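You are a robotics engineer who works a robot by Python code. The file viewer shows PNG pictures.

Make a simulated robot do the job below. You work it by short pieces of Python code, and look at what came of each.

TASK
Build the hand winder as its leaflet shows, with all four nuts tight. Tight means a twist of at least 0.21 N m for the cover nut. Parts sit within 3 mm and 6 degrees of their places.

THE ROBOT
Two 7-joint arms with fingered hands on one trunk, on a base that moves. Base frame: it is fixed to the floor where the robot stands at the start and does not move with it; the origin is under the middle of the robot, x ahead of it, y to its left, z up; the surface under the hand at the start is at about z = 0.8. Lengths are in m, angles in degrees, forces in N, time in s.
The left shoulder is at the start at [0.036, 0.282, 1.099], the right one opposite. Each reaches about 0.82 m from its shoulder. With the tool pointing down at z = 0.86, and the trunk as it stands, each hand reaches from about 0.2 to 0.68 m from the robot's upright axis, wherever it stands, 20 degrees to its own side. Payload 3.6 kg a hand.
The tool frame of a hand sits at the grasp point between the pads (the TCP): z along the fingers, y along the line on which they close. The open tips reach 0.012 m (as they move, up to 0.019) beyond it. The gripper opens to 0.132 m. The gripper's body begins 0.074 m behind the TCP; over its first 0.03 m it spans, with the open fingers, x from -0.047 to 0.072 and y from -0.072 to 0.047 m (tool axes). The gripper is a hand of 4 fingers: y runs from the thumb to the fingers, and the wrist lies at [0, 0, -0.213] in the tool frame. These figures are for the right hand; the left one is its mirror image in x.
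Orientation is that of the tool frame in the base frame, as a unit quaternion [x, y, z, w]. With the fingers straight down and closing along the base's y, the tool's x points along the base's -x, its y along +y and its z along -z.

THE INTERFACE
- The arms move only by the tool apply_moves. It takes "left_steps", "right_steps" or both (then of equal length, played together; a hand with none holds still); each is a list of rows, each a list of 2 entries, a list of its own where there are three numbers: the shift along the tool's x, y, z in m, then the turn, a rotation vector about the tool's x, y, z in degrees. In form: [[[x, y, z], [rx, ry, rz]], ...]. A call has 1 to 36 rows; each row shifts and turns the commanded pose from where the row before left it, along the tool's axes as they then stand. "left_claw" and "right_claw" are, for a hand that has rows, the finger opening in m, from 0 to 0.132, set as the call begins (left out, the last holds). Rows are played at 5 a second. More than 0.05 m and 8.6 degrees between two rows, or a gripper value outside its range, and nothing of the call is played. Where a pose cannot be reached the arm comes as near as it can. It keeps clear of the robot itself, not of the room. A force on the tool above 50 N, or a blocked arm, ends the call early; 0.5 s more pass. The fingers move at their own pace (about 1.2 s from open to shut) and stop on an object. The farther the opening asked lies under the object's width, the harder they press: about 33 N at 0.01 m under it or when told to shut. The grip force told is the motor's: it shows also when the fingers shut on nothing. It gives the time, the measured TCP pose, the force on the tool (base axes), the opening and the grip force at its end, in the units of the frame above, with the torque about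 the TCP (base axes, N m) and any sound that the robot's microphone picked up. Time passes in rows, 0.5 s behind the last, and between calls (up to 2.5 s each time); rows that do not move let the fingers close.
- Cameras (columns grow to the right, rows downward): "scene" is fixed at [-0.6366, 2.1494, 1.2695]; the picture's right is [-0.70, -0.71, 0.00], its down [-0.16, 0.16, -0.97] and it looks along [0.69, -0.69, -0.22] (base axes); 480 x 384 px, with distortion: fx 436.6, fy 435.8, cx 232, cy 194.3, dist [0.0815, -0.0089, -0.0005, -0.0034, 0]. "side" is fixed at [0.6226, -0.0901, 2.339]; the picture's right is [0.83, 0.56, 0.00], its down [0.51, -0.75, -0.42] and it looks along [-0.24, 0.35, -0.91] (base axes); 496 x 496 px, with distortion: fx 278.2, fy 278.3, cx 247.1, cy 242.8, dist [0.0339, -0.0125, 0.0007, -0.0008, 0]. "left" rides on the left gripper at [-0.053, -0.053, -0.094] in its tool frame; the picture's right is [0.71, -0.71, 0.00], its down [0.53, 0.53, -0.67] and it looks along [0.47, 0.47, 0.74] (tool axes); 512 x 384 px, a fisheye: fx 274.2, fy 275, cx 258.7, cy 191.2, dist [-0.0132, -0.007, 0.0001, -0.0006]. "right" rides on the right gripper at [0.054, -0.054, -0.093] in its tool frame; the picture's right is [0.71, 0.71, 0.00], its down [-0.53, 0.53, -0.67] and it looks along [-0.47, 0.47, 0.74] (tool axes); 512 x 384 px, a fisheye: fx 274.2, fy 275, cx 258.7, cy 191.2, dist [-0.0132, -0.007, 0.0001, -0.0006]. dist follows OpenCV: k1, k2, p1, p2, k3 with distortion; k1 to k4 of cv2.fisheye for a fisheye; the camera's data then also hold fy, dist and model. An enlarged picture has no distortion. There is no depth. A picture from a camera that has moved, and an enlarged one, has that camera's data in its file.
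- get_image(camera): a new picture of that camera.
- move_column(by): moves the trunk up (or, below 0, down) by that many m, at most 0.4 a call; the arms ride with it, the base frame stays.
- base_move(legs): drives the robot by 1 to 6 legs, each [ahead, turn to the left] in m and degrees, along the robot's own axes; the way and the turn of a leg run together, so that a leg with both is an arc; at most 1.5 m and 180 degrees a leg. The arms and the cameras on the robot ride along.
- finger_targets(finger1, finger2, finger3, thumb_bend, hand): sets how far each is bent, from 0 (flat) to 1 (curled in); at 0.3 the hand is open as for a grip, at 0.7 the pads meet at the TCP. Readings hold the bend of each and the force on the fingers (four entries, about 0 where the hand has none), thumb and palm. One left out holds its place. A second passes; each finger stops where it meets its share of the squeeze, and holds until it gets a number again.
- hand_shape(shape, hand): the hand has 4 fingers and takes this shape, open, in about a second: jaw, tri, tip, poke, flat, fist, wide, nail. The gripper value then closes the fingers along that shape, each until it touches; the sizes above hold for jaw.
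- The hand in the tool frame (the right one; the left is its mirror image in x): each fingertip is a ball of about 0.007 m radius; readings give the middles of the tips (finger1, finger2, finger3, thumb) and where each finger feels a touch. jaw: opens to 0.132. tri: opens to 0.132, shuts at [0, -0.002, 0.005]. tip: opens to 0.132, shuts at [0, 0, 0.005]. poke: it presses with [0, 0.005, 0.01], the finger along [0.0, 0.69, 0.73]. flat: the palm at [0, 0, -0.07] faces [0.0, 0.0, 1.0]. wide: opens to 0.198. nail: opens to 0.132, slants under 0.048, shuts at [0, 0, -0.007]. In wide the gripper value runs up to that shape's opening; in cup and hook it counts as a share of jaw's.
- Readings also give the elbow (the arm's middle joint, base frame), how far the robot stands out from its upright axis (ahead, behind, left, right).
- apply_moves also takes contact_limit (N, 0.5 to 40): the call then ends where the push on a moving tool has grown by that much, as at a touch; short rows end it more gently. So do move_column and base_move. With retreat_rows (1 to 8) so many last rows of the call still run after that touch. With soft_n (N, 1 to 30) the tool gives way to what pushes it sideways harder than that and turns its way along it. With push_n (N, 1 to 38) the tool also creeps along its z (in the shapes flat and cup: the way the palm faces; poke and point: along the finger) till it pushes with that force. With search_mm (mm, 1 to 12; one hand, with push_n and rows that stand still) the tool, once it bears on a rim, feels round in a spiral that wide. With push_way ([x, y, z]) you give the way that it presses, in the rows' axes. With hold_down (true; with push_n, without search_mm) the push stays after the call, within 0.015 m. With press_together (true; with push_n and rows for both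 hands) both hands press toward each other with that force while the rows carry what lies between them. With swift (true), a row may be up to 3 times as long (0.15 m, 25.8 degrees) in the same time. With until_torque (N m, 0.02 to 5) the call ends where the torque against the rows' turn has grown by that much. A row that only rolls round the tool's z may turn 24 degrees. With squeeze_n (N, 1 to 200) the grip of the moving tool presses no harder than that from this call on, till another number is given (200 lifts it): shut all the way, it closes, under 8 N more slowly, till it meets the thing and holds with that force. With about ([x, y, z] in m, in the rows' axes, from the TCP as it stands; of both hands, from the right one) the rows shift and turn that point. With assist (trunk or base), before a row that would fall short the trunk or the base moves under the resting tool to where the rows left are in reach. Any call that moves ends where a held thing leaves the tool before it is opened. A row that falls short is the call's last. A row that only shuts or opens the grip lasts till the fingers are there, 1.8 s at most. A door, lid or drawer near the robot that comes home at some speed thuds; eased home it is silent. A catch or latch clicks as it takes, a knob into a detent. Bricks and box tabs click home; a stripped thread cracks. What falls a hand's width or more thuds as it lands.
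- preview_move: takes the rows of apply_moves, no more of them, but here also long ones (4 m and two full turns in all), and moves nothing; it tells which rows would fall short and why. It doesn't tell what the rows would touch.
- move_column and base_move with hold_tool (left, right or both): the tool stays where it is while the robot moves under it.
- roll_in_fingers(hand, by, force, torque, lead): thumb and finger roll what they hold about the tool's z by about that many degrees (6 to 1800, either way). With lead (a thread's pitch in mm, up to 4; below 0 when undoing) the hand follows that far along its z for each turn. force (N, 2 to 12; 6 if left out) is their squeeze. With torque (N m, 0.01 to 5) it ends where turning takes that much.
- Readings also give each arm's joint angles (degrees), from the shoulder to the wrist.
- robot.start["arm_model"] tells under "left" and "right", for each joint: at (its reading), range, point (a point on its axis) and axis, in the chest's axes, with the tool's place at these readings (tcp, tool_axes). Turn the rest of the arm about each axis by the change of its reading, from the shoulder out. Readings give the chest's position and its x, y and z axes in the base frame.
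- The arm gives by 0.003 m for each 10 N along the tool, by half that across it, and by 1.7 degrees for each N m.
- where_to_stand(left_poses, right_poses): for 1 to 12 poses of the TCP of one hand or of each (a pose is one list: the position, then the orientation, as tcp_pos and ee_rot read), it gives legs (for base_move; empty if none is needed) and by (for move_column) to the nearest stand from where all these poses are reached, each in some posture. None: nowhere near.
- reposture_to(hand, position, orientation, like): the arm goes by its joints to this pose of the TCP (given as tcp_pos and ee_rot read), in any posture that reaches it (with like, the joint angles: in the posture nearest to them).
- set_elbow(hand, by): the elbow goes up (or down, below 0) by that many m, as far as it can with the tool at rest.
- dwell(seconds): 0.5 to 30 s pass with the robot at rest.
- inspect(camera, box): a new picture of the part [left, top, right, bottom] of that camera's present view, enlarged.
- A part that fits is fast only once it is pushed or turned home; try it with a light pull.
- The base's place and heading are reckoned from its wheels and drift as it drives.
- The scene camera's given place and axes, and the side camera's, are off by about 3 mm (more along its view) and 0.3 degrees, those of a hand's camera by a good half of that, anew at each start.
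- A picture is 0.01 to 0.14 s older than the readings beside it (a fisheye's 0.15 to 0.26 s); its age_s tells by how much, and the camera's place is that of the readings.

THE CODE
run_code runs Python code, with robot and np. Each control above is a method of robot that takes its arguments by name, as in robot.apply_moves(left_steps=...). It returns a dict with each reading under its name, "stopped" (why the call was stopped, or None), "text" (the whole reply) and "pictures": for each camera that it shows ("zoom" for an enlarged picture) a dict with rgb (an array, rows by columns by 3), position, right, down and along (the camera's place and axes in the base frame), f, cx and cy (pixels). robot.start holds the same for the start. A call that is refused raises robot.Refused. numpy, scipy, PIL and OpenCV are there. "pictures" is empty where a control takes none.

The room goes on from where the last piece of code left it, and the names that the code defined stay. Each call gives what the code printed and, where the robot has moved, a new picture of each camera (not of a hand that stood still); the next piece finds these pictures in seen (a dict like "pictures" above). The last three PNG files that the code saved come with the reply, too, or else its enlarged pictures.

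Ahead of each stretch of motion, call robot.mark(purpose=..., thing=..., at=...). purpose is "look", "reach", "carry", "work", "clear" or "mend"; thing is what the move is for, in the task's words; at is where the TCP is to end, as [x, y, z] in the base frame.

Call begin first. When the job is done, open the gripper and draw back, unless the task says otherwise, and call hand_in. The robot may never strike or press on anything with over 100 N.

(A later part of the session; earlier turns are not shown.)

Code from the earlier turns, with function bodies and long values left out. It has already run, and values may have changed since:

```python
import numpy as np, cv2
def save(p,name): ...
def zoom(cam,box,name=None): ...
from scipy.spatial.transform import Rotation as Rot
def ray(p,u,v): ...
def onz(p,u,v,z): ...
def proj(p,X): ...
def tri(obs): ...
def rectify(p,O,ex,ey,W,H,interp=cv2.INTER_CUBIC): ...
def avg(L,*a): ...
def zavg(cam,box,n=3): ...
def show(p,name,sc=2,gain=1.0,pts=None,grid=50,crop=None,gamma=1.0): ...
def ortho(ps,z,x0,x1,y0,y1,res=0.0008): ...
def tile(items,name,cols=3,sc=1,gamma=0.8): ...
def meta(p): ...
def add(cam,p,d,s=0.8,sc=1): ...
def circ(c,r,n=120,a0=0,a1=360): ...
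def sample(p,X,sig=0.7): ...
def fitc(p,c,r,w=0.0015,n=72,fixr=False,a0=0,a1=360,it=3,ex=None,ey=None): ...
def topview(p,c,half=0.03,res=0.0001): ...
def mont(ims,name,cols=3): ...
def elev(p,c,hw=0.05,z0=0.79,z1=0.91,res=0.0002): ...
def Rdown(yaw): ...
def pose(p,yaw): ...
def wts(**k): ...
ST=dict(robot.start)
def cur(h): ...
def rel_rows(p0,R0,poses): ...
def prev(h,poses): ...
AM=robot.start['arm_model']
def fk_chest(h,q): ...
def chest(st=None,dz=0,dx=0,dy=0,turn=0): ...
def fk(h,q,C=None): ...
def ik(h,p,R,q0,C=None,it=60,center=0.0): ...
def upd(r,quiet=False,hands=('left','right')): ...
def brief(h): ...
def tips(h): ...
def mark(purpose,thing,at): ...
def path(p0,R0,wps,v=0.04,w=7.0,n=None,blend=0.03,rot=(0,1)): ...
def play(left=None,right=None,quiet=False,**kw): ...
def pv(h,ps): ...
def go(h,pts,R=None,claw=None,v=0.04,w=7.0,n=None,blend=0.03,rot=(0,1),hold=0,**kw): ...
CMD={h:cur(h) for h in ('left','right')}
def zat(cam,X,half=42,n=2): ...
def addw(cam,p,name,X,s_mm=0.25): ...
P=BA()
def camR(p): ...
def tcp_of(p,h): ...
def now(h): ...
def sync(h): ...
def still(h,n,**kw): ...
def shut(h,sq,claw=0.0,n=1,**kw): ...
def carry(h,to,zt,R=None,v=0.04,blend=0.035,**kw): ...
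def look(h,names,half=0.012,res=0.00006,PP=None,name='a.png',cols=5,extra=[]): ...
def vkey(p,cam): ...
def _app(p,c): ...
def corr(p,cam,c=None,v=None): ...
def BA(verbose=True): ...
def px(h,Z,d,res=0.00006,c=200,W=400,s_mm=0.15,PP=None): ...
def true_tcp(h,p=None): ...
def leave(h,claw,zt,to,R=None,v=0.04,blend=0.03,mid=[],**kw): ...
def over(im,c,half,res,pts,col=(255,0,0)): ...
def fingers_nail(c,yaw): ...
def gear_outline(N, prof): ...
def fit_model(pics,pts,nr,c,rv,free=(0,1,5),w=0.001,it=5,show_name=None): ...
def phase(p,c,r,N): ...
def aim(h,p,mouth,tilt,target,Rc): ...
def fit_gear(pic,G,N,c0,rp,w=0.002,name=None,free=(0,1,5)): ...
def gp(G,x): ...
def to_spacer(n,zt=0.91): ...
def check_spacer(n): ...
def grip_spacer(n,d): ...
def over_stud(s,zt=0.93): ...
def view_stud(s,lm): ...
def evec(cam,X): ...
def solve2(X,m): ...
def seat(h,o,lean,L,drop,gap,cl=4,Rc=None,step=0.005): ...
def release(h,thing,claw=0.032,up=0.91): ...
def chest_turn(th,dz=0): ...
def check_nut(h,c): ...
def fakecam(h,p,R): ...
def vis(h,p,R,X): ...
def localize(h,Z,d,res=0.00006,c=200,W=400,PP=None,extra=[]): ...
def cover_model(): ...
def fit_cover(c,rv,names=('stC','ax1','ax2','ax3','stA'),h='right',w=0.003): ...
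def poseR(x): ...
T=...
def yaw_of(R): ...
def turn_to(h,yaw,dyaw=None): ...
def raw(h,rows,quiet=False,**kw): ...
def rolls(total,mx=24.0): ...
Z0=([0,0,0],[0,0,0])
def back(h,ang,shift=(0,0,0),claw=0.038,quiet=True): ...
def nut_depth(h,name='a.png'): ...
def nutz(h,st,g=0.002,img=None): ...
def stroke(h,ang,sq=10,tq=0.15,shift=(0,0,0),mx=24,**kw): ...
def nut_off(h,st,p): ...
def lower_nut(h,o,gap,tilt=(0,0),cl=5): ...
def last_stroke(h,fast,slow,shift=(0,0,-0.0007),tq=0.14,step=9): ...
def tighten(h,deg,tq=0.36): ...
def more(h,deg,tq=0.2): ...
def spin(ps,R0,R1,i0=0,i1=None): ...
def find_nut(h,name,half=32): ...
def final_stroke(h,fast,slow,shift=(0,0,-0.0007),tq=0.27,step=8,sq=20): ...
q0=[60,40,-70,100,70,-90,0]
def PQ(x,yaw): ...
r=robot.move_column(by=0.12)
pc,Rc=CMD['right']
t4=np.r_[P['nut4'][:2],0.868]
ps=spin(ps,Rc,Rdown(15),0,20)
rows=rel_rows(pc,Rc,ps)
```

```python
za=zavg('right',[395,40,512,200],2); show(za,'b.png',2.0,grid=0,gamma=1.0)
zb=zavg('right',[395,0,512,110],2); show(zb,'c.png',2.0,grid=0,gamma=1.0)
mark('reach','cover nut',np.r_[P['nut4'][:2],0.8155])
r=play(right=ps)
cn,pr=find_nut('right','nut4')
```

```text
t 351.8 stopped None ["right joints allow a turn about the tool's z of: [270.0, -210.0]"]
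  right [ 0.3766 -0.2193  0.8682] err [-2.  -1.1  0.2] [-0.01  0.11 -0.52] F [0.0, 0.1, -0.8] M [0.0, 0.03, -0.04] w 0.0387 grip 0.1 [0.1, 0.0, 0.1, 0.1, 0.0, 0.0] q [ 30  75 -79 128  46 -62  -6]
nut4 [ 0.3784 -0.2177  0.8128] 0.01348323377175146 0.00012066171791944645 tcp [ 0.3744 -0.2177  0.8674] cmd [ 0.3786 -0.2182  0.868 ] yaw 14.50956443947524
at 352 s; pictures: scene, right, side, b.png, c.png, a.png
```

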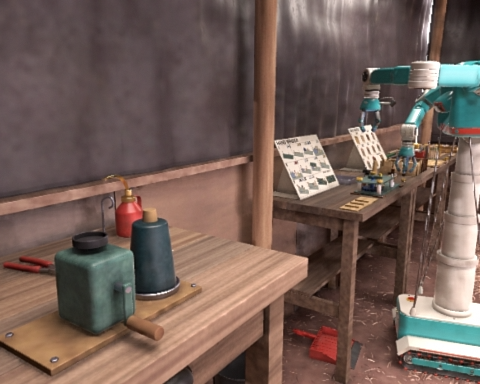

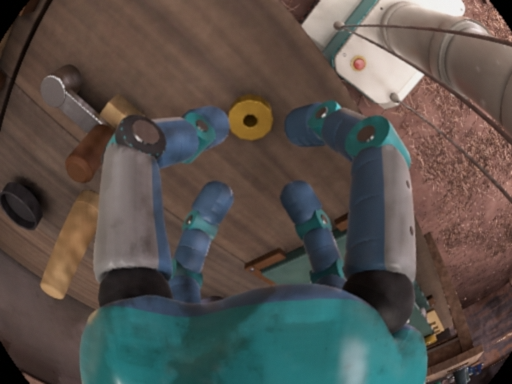

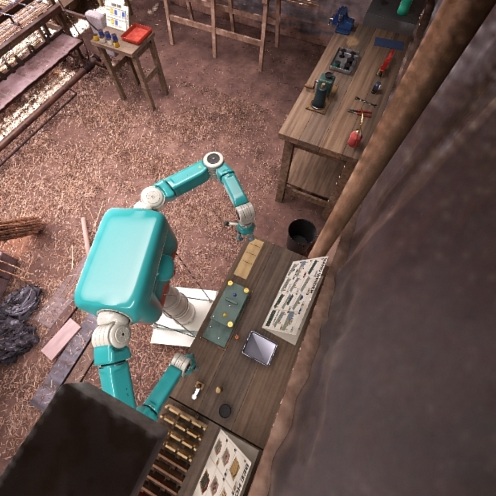

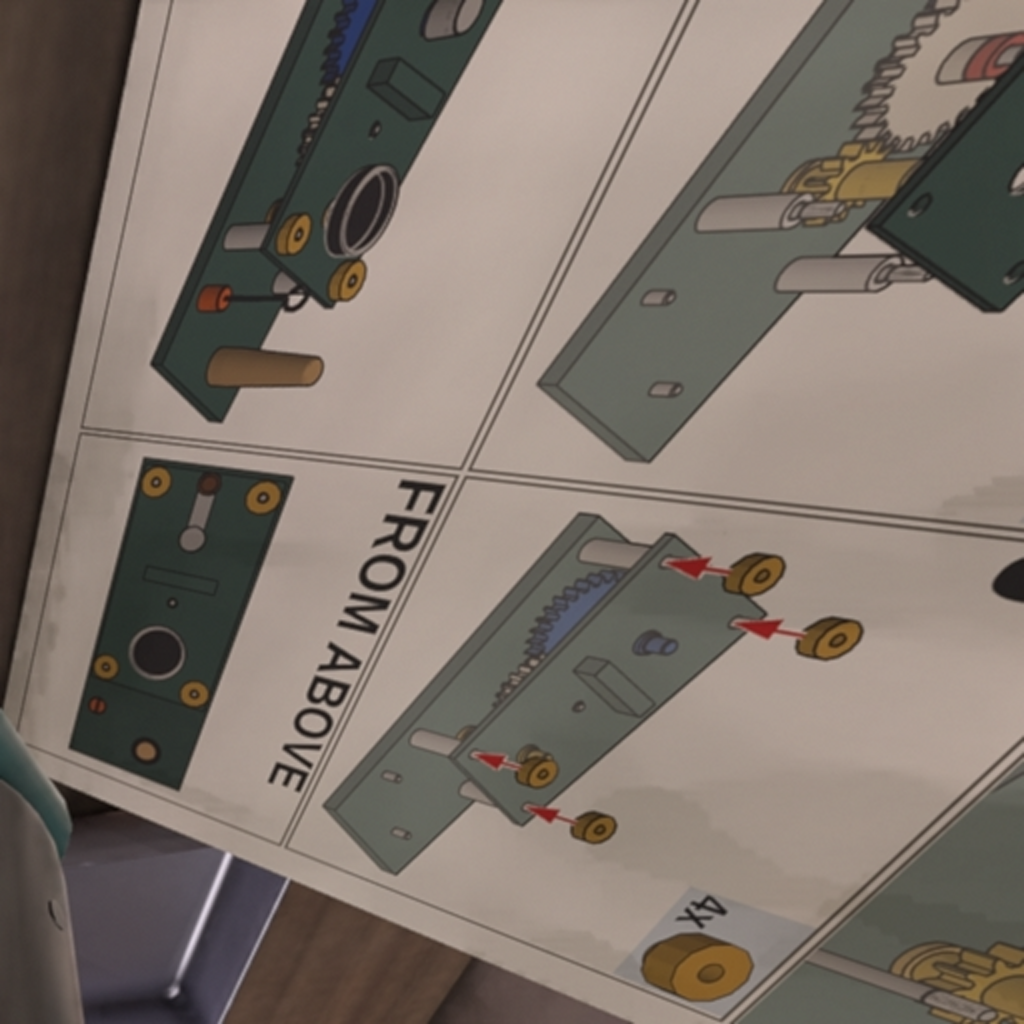

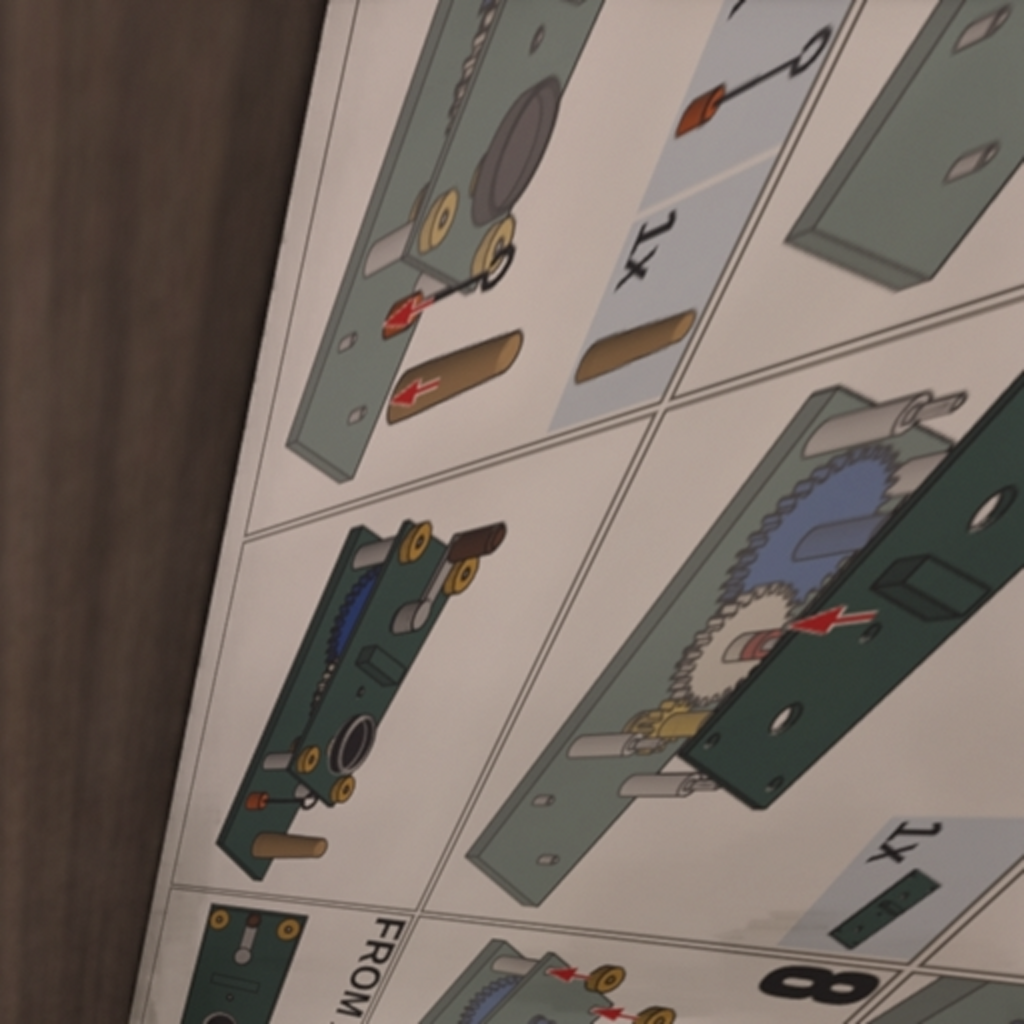

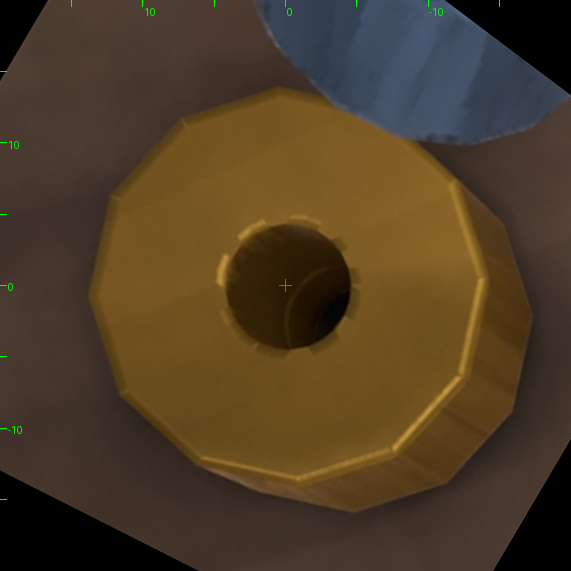

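```python
zK2=zat('right',P['crankhub']*0.5+P['knob']*0.5-[0,0,0.01],half=65); show(zK2,'b.png',1.6,gamma=0.6,grid=0)
zD2=zat('right',P['drum']-[0,0,0.01],half=30); show(zD2,'c.png',1.2,gamma=0.45,grid=0)
t=np.array([0.3821,-0.2185,0.816])
r=go('right',[[t[0],t[1],0.85],t],Rdown(18),n=5,blend=0.02)
pr,Rr=now('right'); z=corr(zat('right',P['nut4'],half=45),'right')
cn,rn,en=fitc(z,np.r_[pr[:2],0.8127],0.0135,w=0.003,it=5); print('nut-tcp',(cn-pr)*1000,rn,en)
if np.linalg.norm((cn-pr)[:2])<0.003:
    r=shut('right',10,n=2)
    d4,e,zc,cc=check_nut('right',now('right')[0])
```

```text
t 353.1 stopped None ["right joints allow a turn about the tool's z of: [270.0, -210.0]"]
  right [ 0.3795 -0.2192  0.8157] err [-2.6 -0.7 -0.3] [ 0.04  0.47 -0.51] F [-0.6, -0.2, -0.1] M [-0.01, -0.01, -0.02] w 0.0387 grip 0.0 [0.1, 0.0, 0.1, 0.0, 0.1, 0.0] q [ 28  69 -82 118  42 -57 -10]
nut-tcp [ 0.0502 -1.1558 -2.9381] 0.013319691380442736 0.00013541180707294048
t 354.7 stopped None ['left_mean force: [0.18, 0.18, 0.01]', 'right_mean force: [0.07, -0.27, 0.25]', 'right_touch: [[0.0107, 0.001, 0.0038], [-0.0023, 0.0156, 0.0059], [-0.0166, 0.0011, 0.0043], [-0.0023, -0.011, 0.0055]]', "right joints allow a turn about the tool's z of: [270.0, -210.0]"]
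  right [ 0.3796 -0.219   0.8158] err [-2.5 -0.5 -0.2] [ 0.04  0.47 -0.51] F [-0.1, 0.7, -0.3] M [-0.01, 0.03, 0.01] w 0.0207 grip 10.3 [7.0, 10.2, 9.0, 0.0, 9.2, 0.0] q [ 28  69 -82 118  42 -57 -10]
  tips [[15.5, -0.7, 4.3], [0.2, 20.7, 6.0], [-20.1, 0.0, 5.1], [-0.1, -15.6, 5.0]]
tcp err [-4.7  0.6 -0.3] [ 0.01  0.43 -0.5 ] nut-tcp [0.56 2.4  0.  ] [0.53 2.45 0.  ] 0.004234043017746015 0.013216836369166086 4.137234523907769e-05 0.0001300606842232256
at 355 s; pictures: scene, right, side, b.png, c.png, a.png
```

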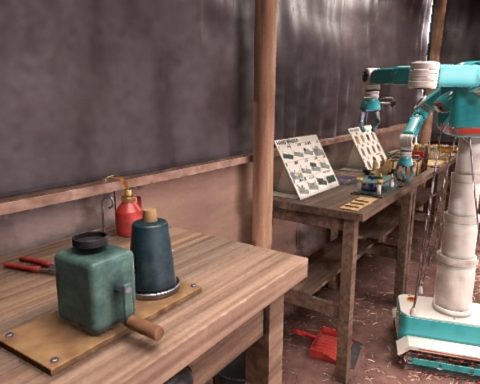

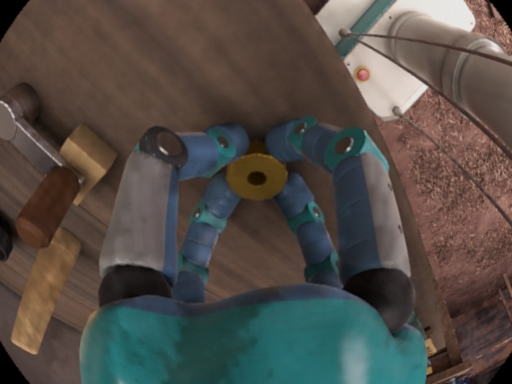

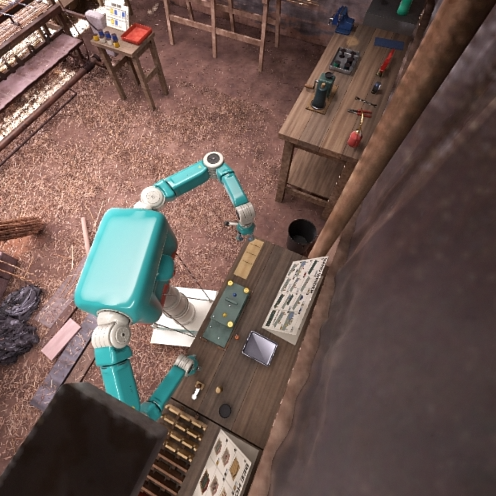

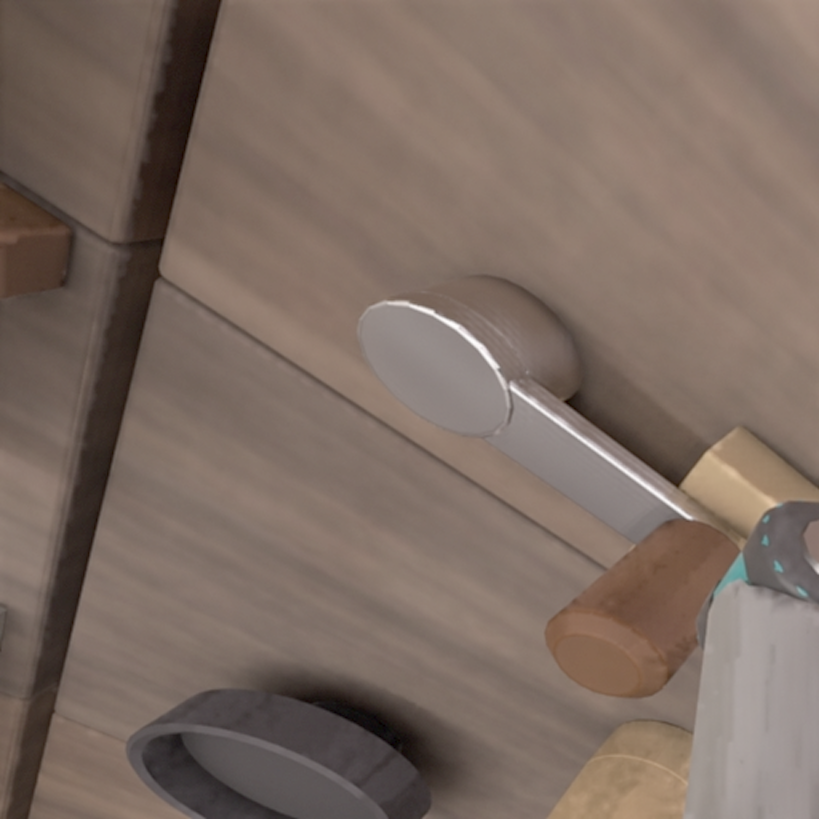

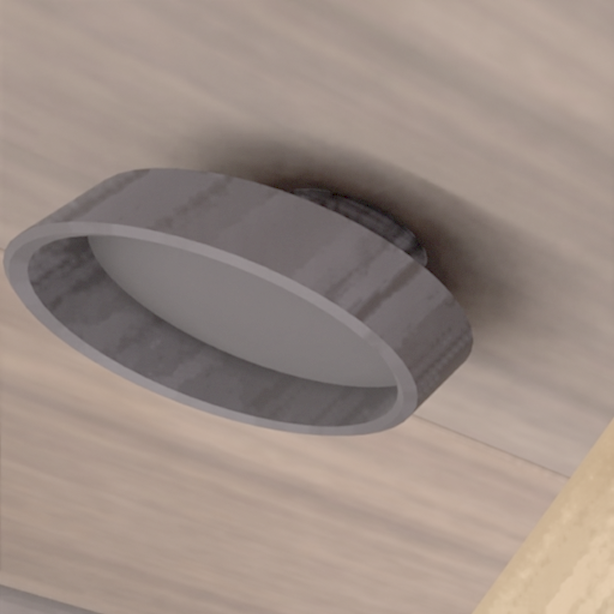

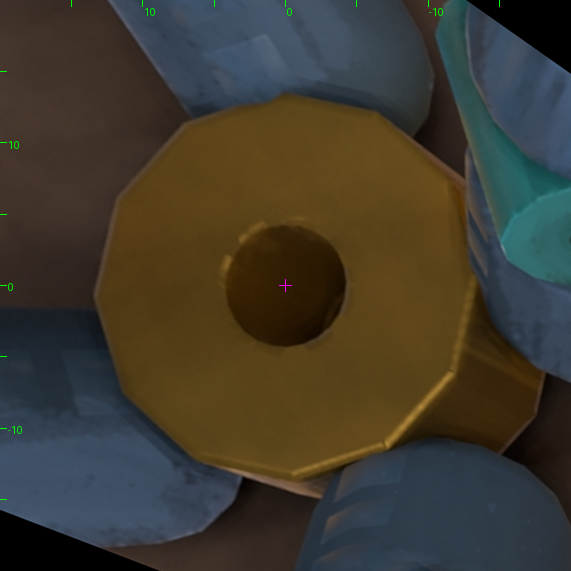

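```python
pc,Rc=CMD['right']; offT=np.array([-0.0023,0.0025,0])
names=['stA','stB','stC','brassT','ax2','blueT','sNR','sFR','pPeg','pGuide','guide']
tD=np.r_[P['stD'][:2],0.909]-Rdown(175).apply(offT)+[0.0015,0,0]
for yw in (165,175):
    print(yw,dict(zip(names,vis('right',tD,Rdown(yw),np.array([P[n] for n in names])).round().astype(int).tolist())))
ps=path(pc,Rc,([[pc[0],pc[1],0.865],[0.36,-0.10,0.922],[tD[0],tD[1],0.925],tD],Rc),n=22,blend=0.03)
ps=spin(ps,Rc,Rdown(175),2,22)
rows=rel_rows(pc,Rc,ps); print(max(np.linalg.norm(r[1]) for r in rows),max(np.linalg.norm(r[0]) for r in rows),sum(r[1][2] for r in rows))
txt=robot.preview_move(right_steps=rows)['text'].split('\n')[0]; print(txt)
if txt.startswith('every'):
    mark('carry','cover nut',tD)
    r=play(right=ps); tips('right')
```

```text
165 {'stA': 0, 'stB': 0, 'stC': 0, 'brassT': 46, 'ax2': 16, 'blueT': 0, 'sNR': 0, 'sFR': 37, 'pPeg': 60, 'pGuide': 0, 'guide': 0}
175 {'stA': 0, 'stB': 0, 'stC': 0, 'brassT': 43, 'ax2': 0, 'blueT': 0, 'sNR': 0, 'sFR': 57, 'pPeg': 41, 'pGuide': 0, 'guide': 0}
8.263157894736864 0.01935122253155242 -157.0
every row is in reach
t 359.6 stopped None ['right_touch: [[0.0105, 0.0015, 0.0053], [-0.0012, 0.0162, 0.0054], [-0.0158, 0.001, 0.0052], [-0.0026, -0.0107, 0.0052]]', "right joints allow a turn about the tool's z of: [350.0, -60.0]"]
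  right [0.3346 0.0316 0.908 ] err [-1.5 -0.  -1. ] [ 0.02  0.57 -0.62] F [-0.3, 0.1, -0.6] M [0.0, 0.0, 0.0] w 0.0204 grip 9.8 [6.1, 11.5, 9.9, 0.1, 7.5, 0.0] q [  71   33  -99  112   65  -67 -137]
  tips [[14.8, 0.3, 4.4], [0.5, 19.2, 5.2], [-20.1, 0.0, 5.1], [-0.1, -15.6, 5.0]]
at 360 s; pictures: scene, right, side
```

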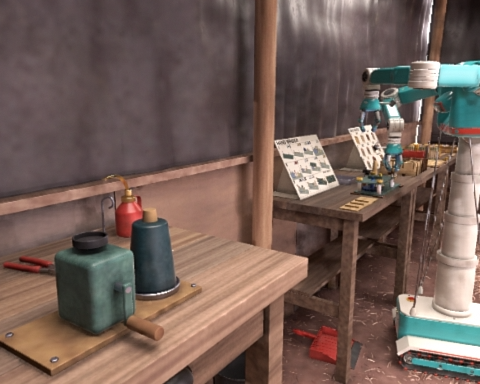

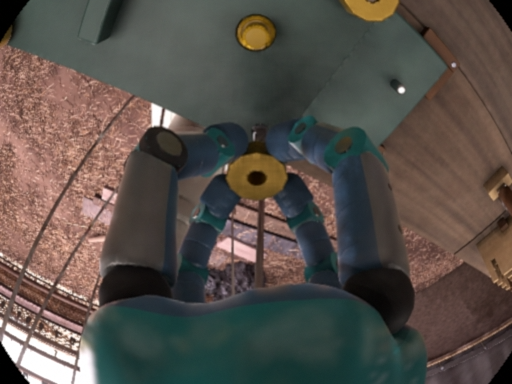

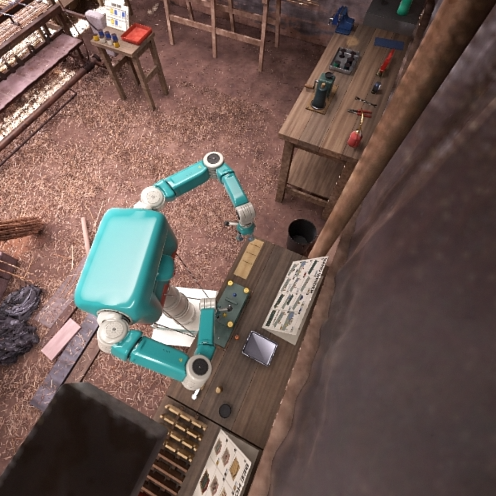

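```python
Z=look('right',['brassT','sFR','pPeg','hD','stC'],cols=3)
zl=corr(zat('left',P['stD']+[0,0,0.015],half=22,n=3),'left'); mont([elev(zl,P['stD'],0.03,0.85,0.93,0.0001)],'b.png',1); print(evec('left',P['stD']))
```

```text
[-0.9449 -0.3275]
at 360 s; pictures: a.png, b.png
```

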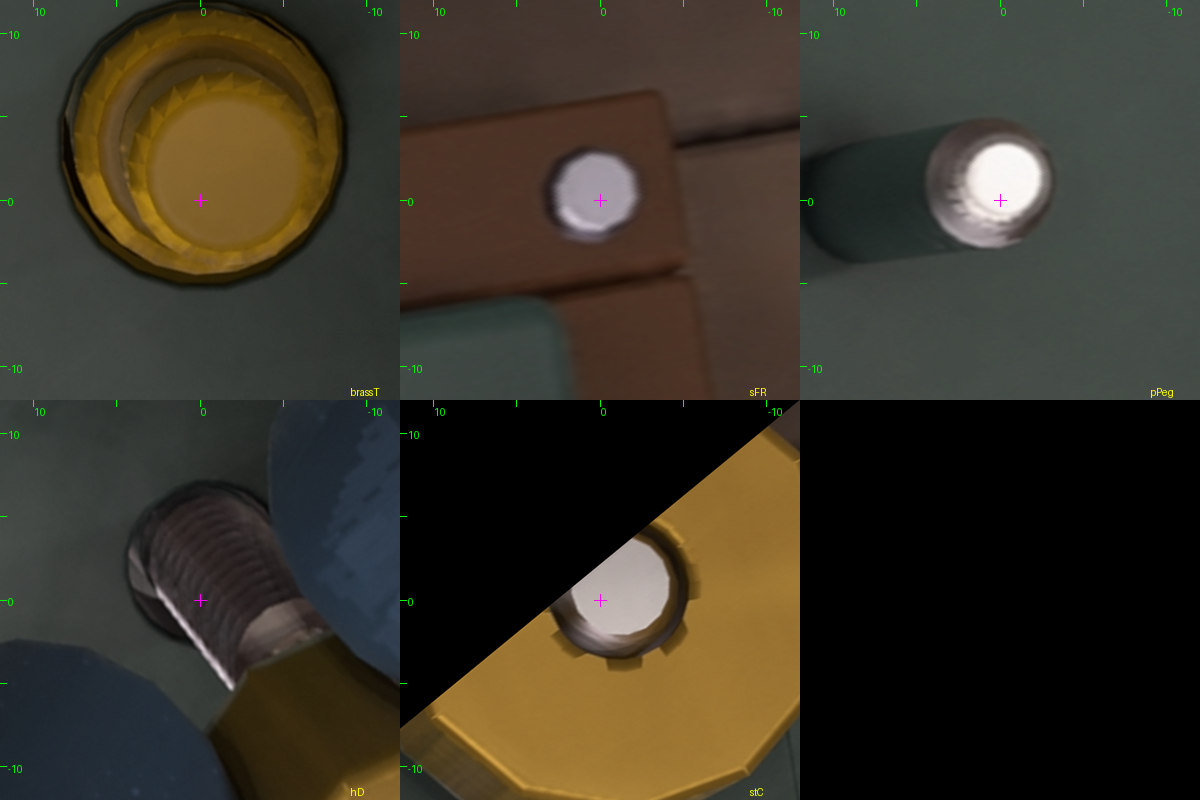

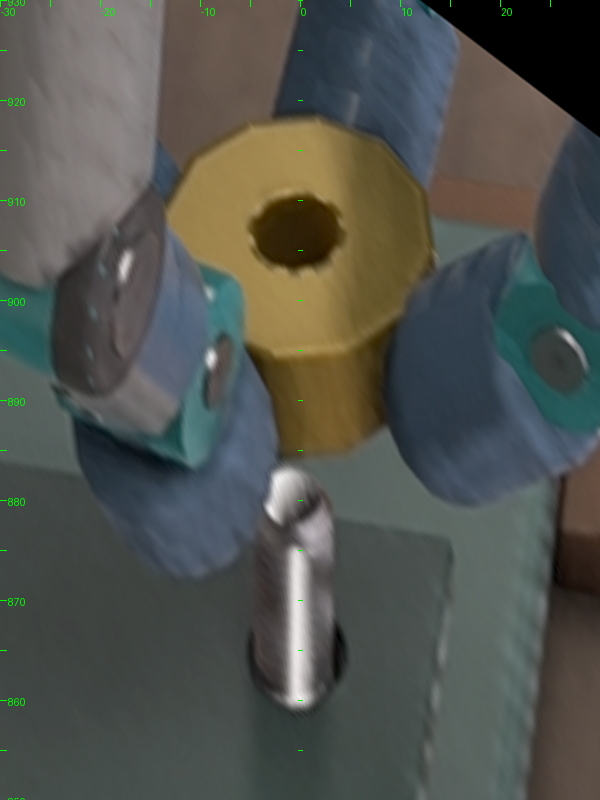

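```python
p,R=localize('right',Z,{'brassT':(226,172),'sFR':(596,190),'pPeg':(1004,179),'hD':(213,562),'stC':(620,586)})
zr=corr(zat('right',p-[0.002,0.002,0.008],half=48,n=3),'right')
zl=corr(zat('left',P['stD']+[0,0,0.02],half=14,n=4),'left')
print(evec('right',P['stD']))
mont([elev(zr,P['stD'],0.02,0.855,0.93,0.00008),elev(zl,P['stD'],0.02,0.855,0.93,0.00008)],'a.png',2)
```

```text
res mm [-0.06 -0.01  0.09  0.09 -0.13 -0.04  0.13  0.08 -0.06 -0.09] tcp [0.3333 0.0337 0.909 ] err [-2.8  2.1  0. ] [-0.13  0.58 -0.61]
[-0.6434  0.7656]
at 360 s; pictures: a.png
```

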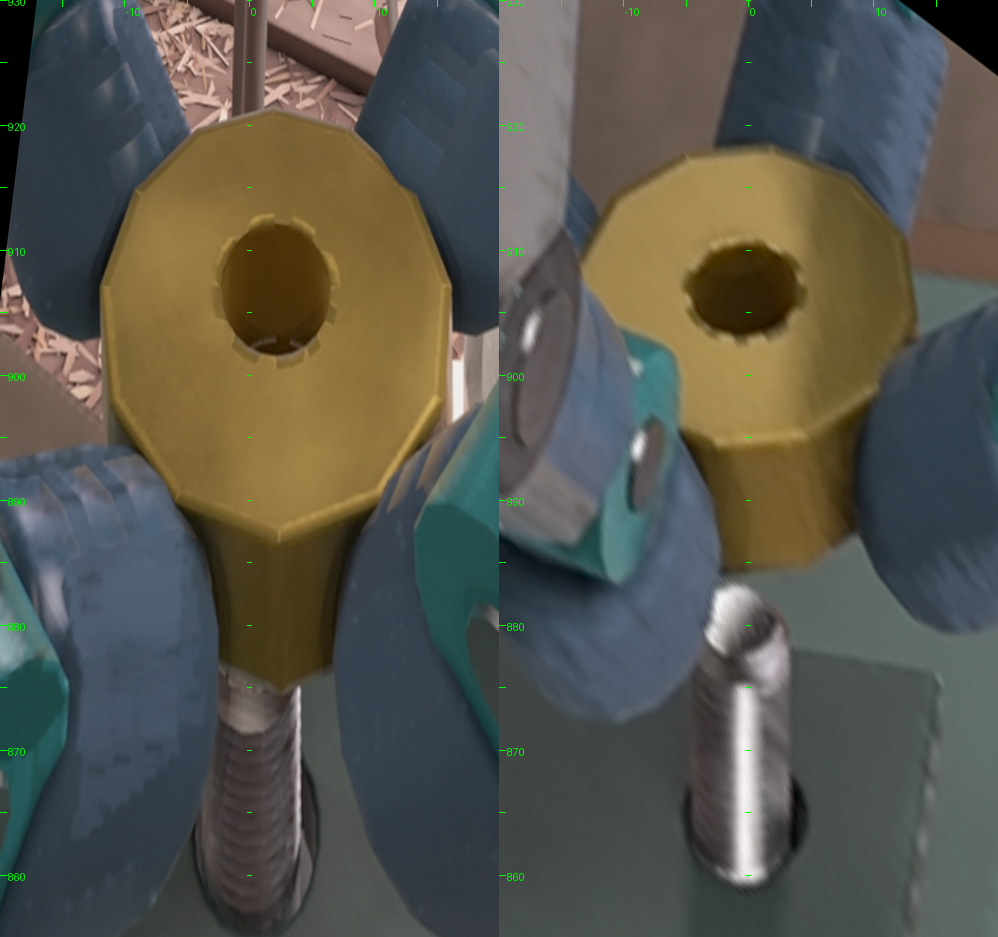

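```python
pc,Rc=CMD['right']; L=0.0148; mouth=pc-[0,0,L]; lean=np.array([0.0668,0.0209]); o=np.array([-0.0018,0.00155])
t,Rt=aim('right',pc,mouth,[-lean[1],lean[0],0],mouth-[o[0],o[1],0],Rc)
gap=0.0287
ps=[(t-[0,0,gap-x],Rt) for x in (0.023,0.018,0.0145,0.012,0.0095,0.0065,0.004,0.002)]
print(Rt.apply([0,0,1]), (t-pc)*1000)
mark('carry','cover nut',np.r_[P['stD'][:2],0.883])
r=play(right=ps,contact_limit=5); tips('right')
g,o=nutz('right','stD',0.0035)
```

```text
[ 0.0667  0.0209 -0.9976] [ 0.8122 -1.8591 -0.0362]
t 362.0 stopped stopped in row 8 (right hand): the force on the tool changed by as much as was asked; the commanded pose now lies on the row's line, as far along as the tool got ['right_touch: [[0.0123, 0.0024, 0.0056], [-0.0005, 0.0161, 0.0058], [-0.0168, 0.0013, 0.0047], [-0.0021, -0.0109, 0.0057]]', "right joints allow a turn about the tool's z of: [350.0, -80.0]", "stopped in row 8 (right hand): the force on the tool changed by as much as was asked; the commanded pose now lies on the row's line, as far along as the tool got"]
  right [0.3358 0.0297 0.8844] err [0. 0. 0.] [ 0.05  0.45 -0.62] F [0.1, 0.0, 2.7] M [-0.01, 0.07, -0.02] w 0.0194 grip 9.8 [5.8, 12.3, 11.5, 0.0, 7.5, 0.0] q [  69   31 -102  111   57  -67 -133]
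  tips [[15.8, -0.3, 4.7], [0.5, 19.2, 5.2], [-20.1, 0.0, 3.0], [0.1, -15.0, 6.7]]
nut top - stud tip 3.35 mm stud-tcp [-1.93 -2.57 -5.43] r 13.71 fit 0.026
at 362 s; pictures: scene, right, side, a.png
```

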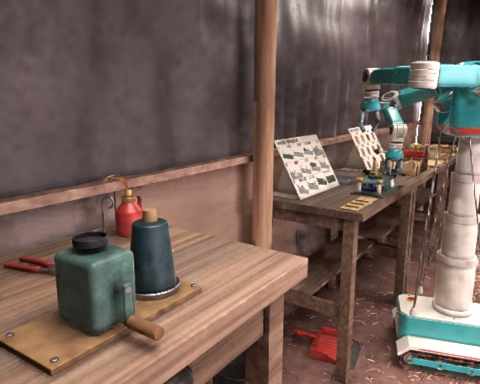

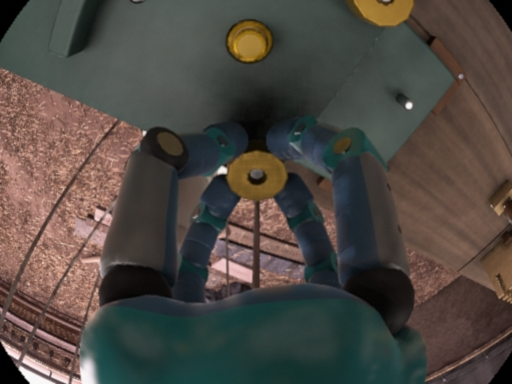

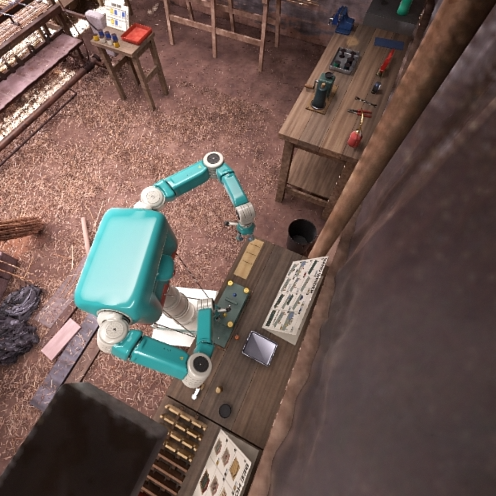

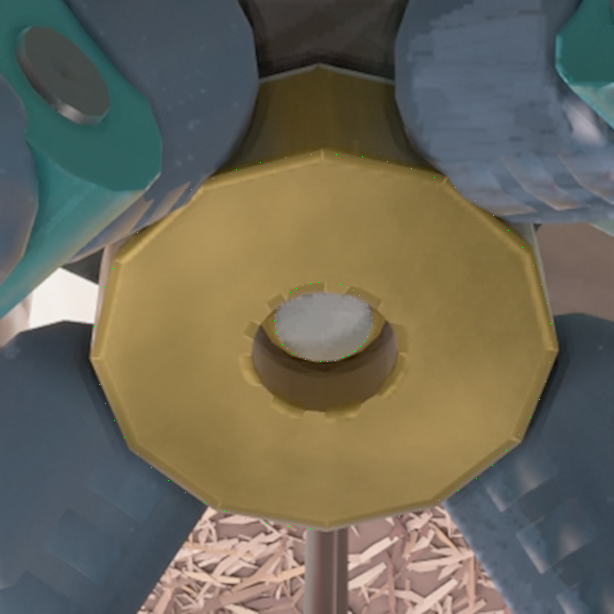

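```python
pc,Rc=CMD['right']
Rv=Rot.from_rotvec(np.radians([0,-0.4,0]))*Rdown(175)
t=pc+[-0.002,-0.0022,-0.0006]
mark('work','cover nut',np.r_[P['stD'][:2],0.879])
r=play(right=[(pc,Rc),(t,Rv)],right_claw=0.04)
g,o=nutz('right','stD',0.0035)
```

```text
t 363.7 stopped None ["right joints allow a turn about the tool's z of: [360.0, -70.0]"]
  right [0.3334 0.0286 0.8819] err [-0.4  1.1 -1.9] [-0.12  0.18 -0.5 ] F [0.1, 0.1, 0.2] M [0.0, 0.04, 0.02] w 0.039 grip 0.1 [0.0, 0.1, 0.0, 0.0, 0.0, 0.0] q [  69   32 -101  109   62  -65 -137]
nut top - stud tip 3.74 mm stud-tcp [-0.59 -1.21 -3.66] r 13.67 fit 0.041
at 364 s; pictures: scene, right, side, a.png
```

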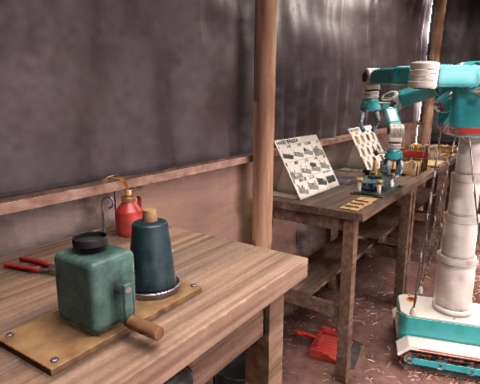

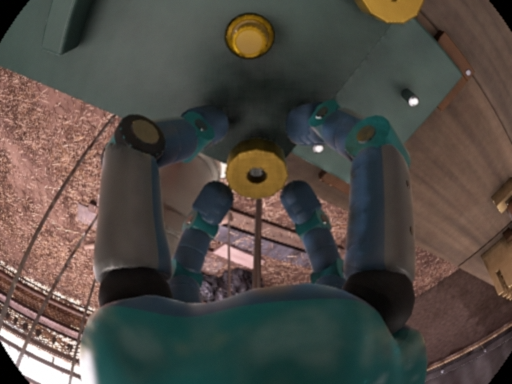

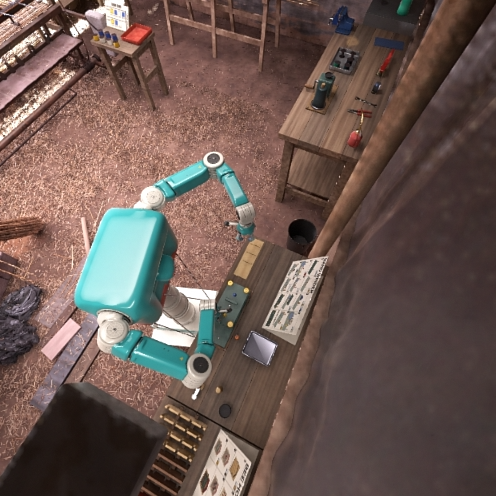

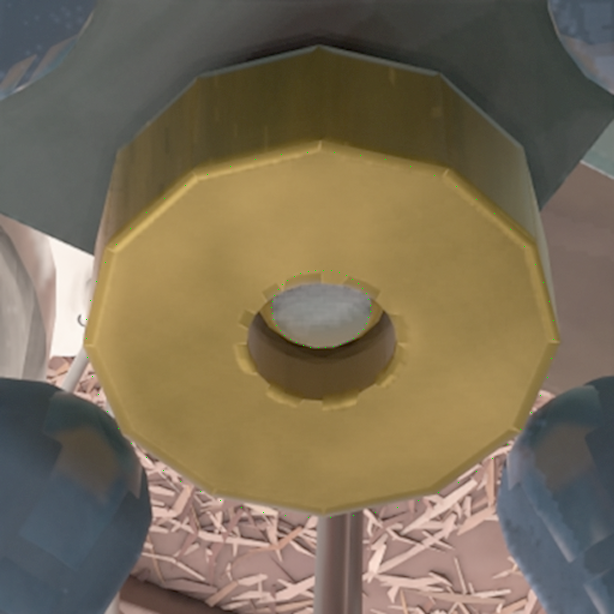

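```python
sh=CMD['right'][1].inv().apply([-0.0004,-0.0008,0.0005])
r=raw('right',[(sh,[0,0,0]),Z0],squeeze_n=10,right_claw=0.0,quiet=True); tips('right')
r=raw('right',[Z0]+rolls(302),push_n=3,until_torque=0.2); tips('right'); print(ST['right_elbow'])
g1,o=nutz('right','stD',0.0024,'b.png')
if not r['stopped'] and g1<0.003:
    back('right',300)
    r=stroke('right',300,shift=(0,0,0.001))
    g2,o=nutz('right','stD',0.0014)
```

```text
tips [[18.2, -0.9, 5.1], [0.4, 16.9, 6.0], [-17.7, -0.4, 4.7], [0.7, -20.1, 5.5]]
t 369.1 stopped None ['right_touch: [[0.013, -0.001, 0.0054], [0.0009, 0.0119, 0.0059], [-0.0122, 0.0008, 0.0049], [-0.0007, -0.0144, 0.0053]]', "right joints allow a turn about the tool's z of: [70.0, -360.0]"]
  right [0.3333 0.0285 0.8805] err [0. 0. 0.] [-0.2   0.04 -0.69] F [-0.9, 2.3, 3.8] M [0.05, 0.03, 0.01] w 0.0222 grip 9.9 [9.3, 9.3, 8.6, 0.0, 10.5, 0.0] q [  13    9  -40  108   16 -110  114]
  tips [[16.8, 0.5, 5.2], [0.0, 16.2, 5.7], [-17.1, 0.0, 5.1], [0.2, -18.7, 5.0]]
[0.2596, -0.2453, 1.0225]
nut top - stud tip 2.13 mm stud-tcp [ 0.15  0.81 -1.03] r 13.26 fit 0.015
t 377.3 stopped None ['right_touch: [[0.0129, 0.0005, 0.005], [-0.0016, 0.0123, 0.0053], [-0.0136, -0.0008, 0.005], [0.0011, -0.0133, 0.0065]]', "right joints allow a turn about the tool's z of: [80.0, -360.0]"]
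  right [0.3344 0.027  0.8793] err [ 1.1 -1.5 -2.2] [ 0.    0.4  -0.69] F [-3.0, 5.2, 0.4] M [0.05, 0.02, 0.04] w 0.0215 grip 9.9 [9.7, 7.5, 8.0, 0.1, 9.9, 0.0] q [  13    9  -40  107   16 -110  114]
  tips [[17.0, -0.4, 4.7], [0.2, 17.7, 4.6], [-17.1, 0.0, 4.9], [-0.5, -17.0, 6.1]]
nut top - stud tip 1.14 mm stud-tcp [ 0.64  0.35 -0.37] r 13.32 fit 0.021
at 377 s; pictures: scene, right, side, b.png, a.png
```

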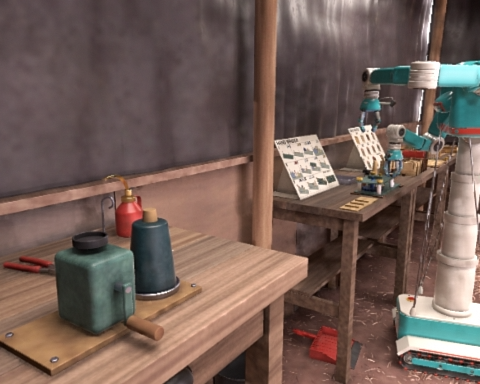

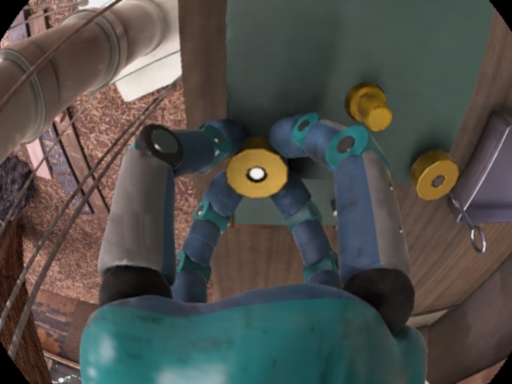

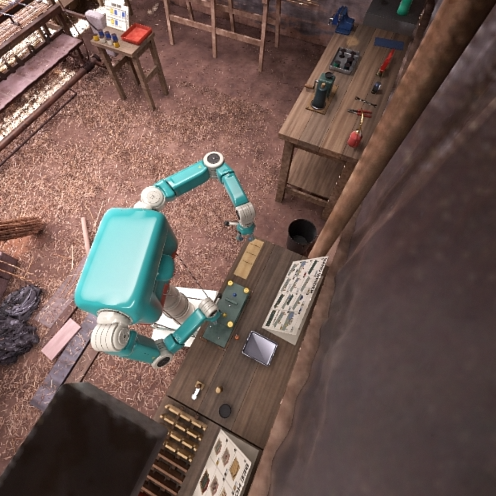

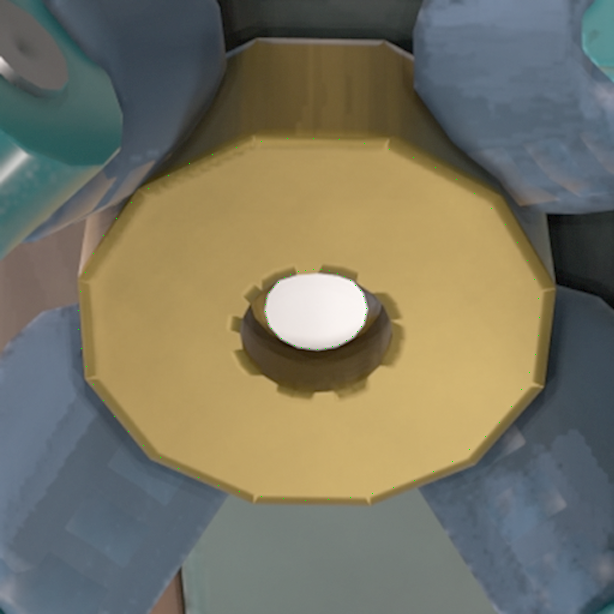

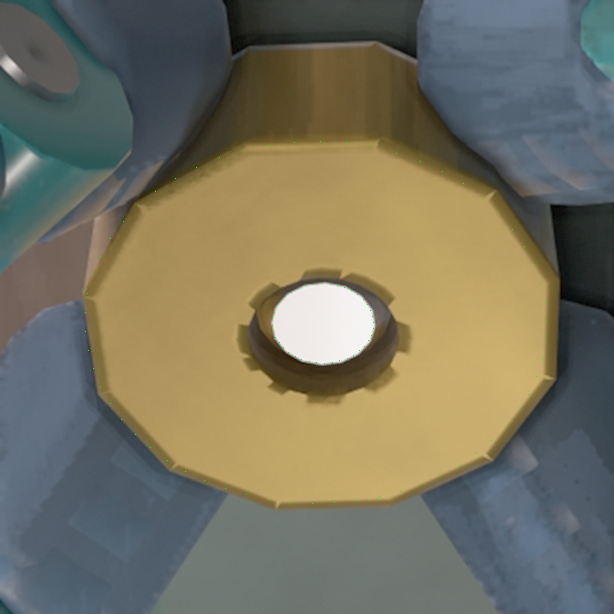

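```python
back('right',300)
r=stroke('right',300,shift=(-0.0003,0.0005,-0.0003))
g3,o=nutz('right','stD',0.0003,'b.png')
if not r['stopped']:
    back('right',300)
    r=final_stroke('right',160,152,tq=0.22,shift=(0,0,-0.0005))
    g4,o=nutz('right','stD',-0.0005)
```

```text
t 386.5 stopped None ['right_touch: [[0.0132, 0.0007, 0.005], [-0.0007, 0.0126, 0.0052], [-0.0132, -0.0006, 0.0054], [0.0001, -0.0129, 0.0056]]', "right joints allow a turn about the tool's z of: [70.0, -360.0]"]
  right [0.333  0.0287 0.8778] err [ 0.  -0.3 -3.4] [-0.05  0.25 -0.79] F [-1.1, 2.7, 0.0] M [0.05, 0.0, 0.0] w 0.0214 grip 10.3 [9.6, 8.0, 8.0, 0.0, 10.0, 0.1] q [  13    9  -40  107   16 -110  114]
  tips [[17.7, 0.2, 5.4], [-0.2, 16.8, 4.7], [-16.7, 0.3, 5.3], [0.5, -16.8, 5.7]]
nut top - stud tip 0.13 mm stud-tcp [0.62 0.27 0.01] r 13.26 fit 0.015
t 397.3 stopped stopped in row 23 (right hand): the torque grew by the amount asked; the commanded pose is now the measured one ['right_touch: [[0.013, 0.0005, 0.0042], [0.0003, 0.0133, 0.0032], [-0.013, 0.0003, 0.0043], [-0.0002, -0.0125, 0.0051]]', "right joints allow a turn about the tool's z of: [120.0, -320.0]", 'stopped in row 23 (right hand): the torque grew by the amount asked; the commanded pose is now the measured one']
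  right [0.333  0.0277 0.8776] err [0. 0. 0.] [-0.42  0.11 -0.  ] F [-0.9, -0.7, 0.5] M [-0.01, 0.03, 0.03] w 0.0222 grip 20.0 [18.4, 17.4, 17.3, 0.0, 18.7, 0.1] q [  22   19  -51  108   30 -104   80]
  tips [[16.4, -0.1, 4.9], [-0.3, 18.3, 4.1], [-16.0, 0.2, 3.5], [0.0, -14.7, 6.1]]
turned 252.44983760890523
nut top - stud tip -0.47 mm stud-tcp [1.34 0.89 0.85] r 13.58 fit 0.017
at 397 s; pictures: scene, right, side, b.png, a.png
```

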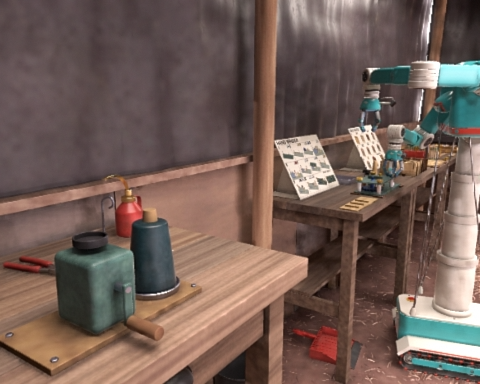

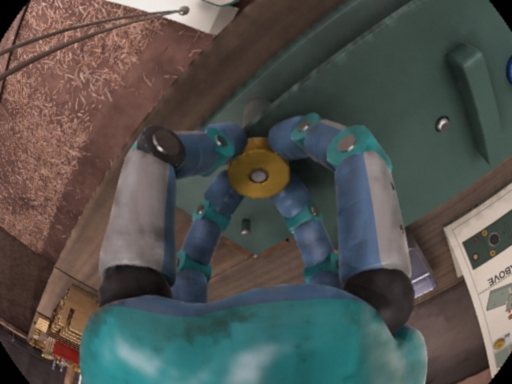

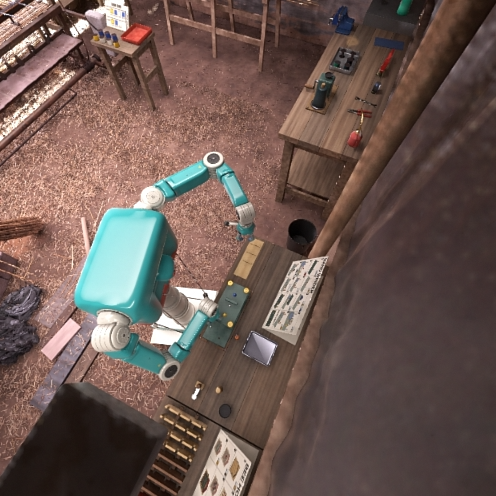

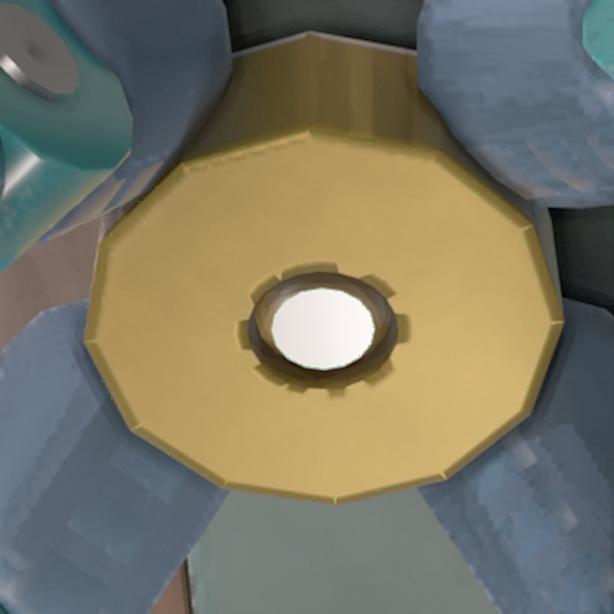

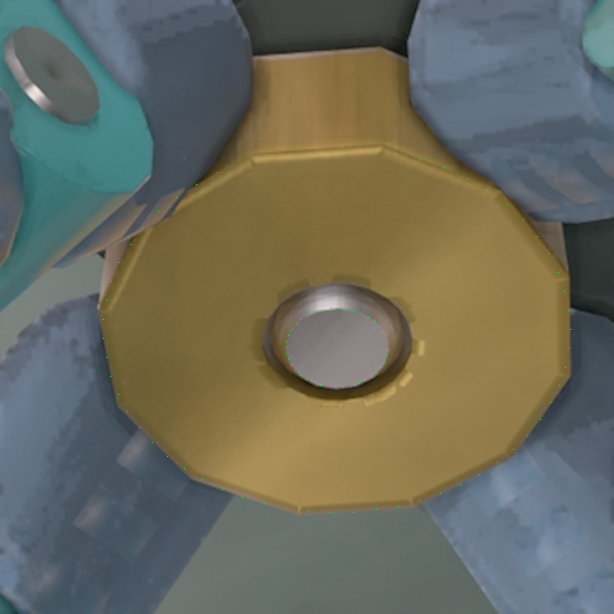

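```python
r=more('right',20,0.36)
```

```text
t 400.3 stopped None ['left_mean force: [-0.1, 0.35, 0.0]', 'right_mean force: [-1.45, -0.98, 1.5]', 'right_touch: [[0.0128, -0.0002, 0.0037], [-0.0001, 0.0145, 0.0047], [-0.0134, -0.0001, 0.0044], [0.0008, -0.0119, 0.0047]]', "right joints allow a turn about the tool's z of: [100.0, -340.0]"]
  right [0.3329 0.0281 0.8775] err [-0.1  0.4 -0.1] [-0.27  0.11  0.28] F [-1.4, -1.3, 2.2] M [-0.03, 0.04, 0.28] w 0.0217 grip 19.9 [17.8, 18.1, 18.7, 0.1, 19.3, 0.0] q [  18   15  -46  108   25 -107   94]
turned 19.7 torque [-0.03, 0.04, 0.28]
at 400 s; pictures: scene, right, side
```

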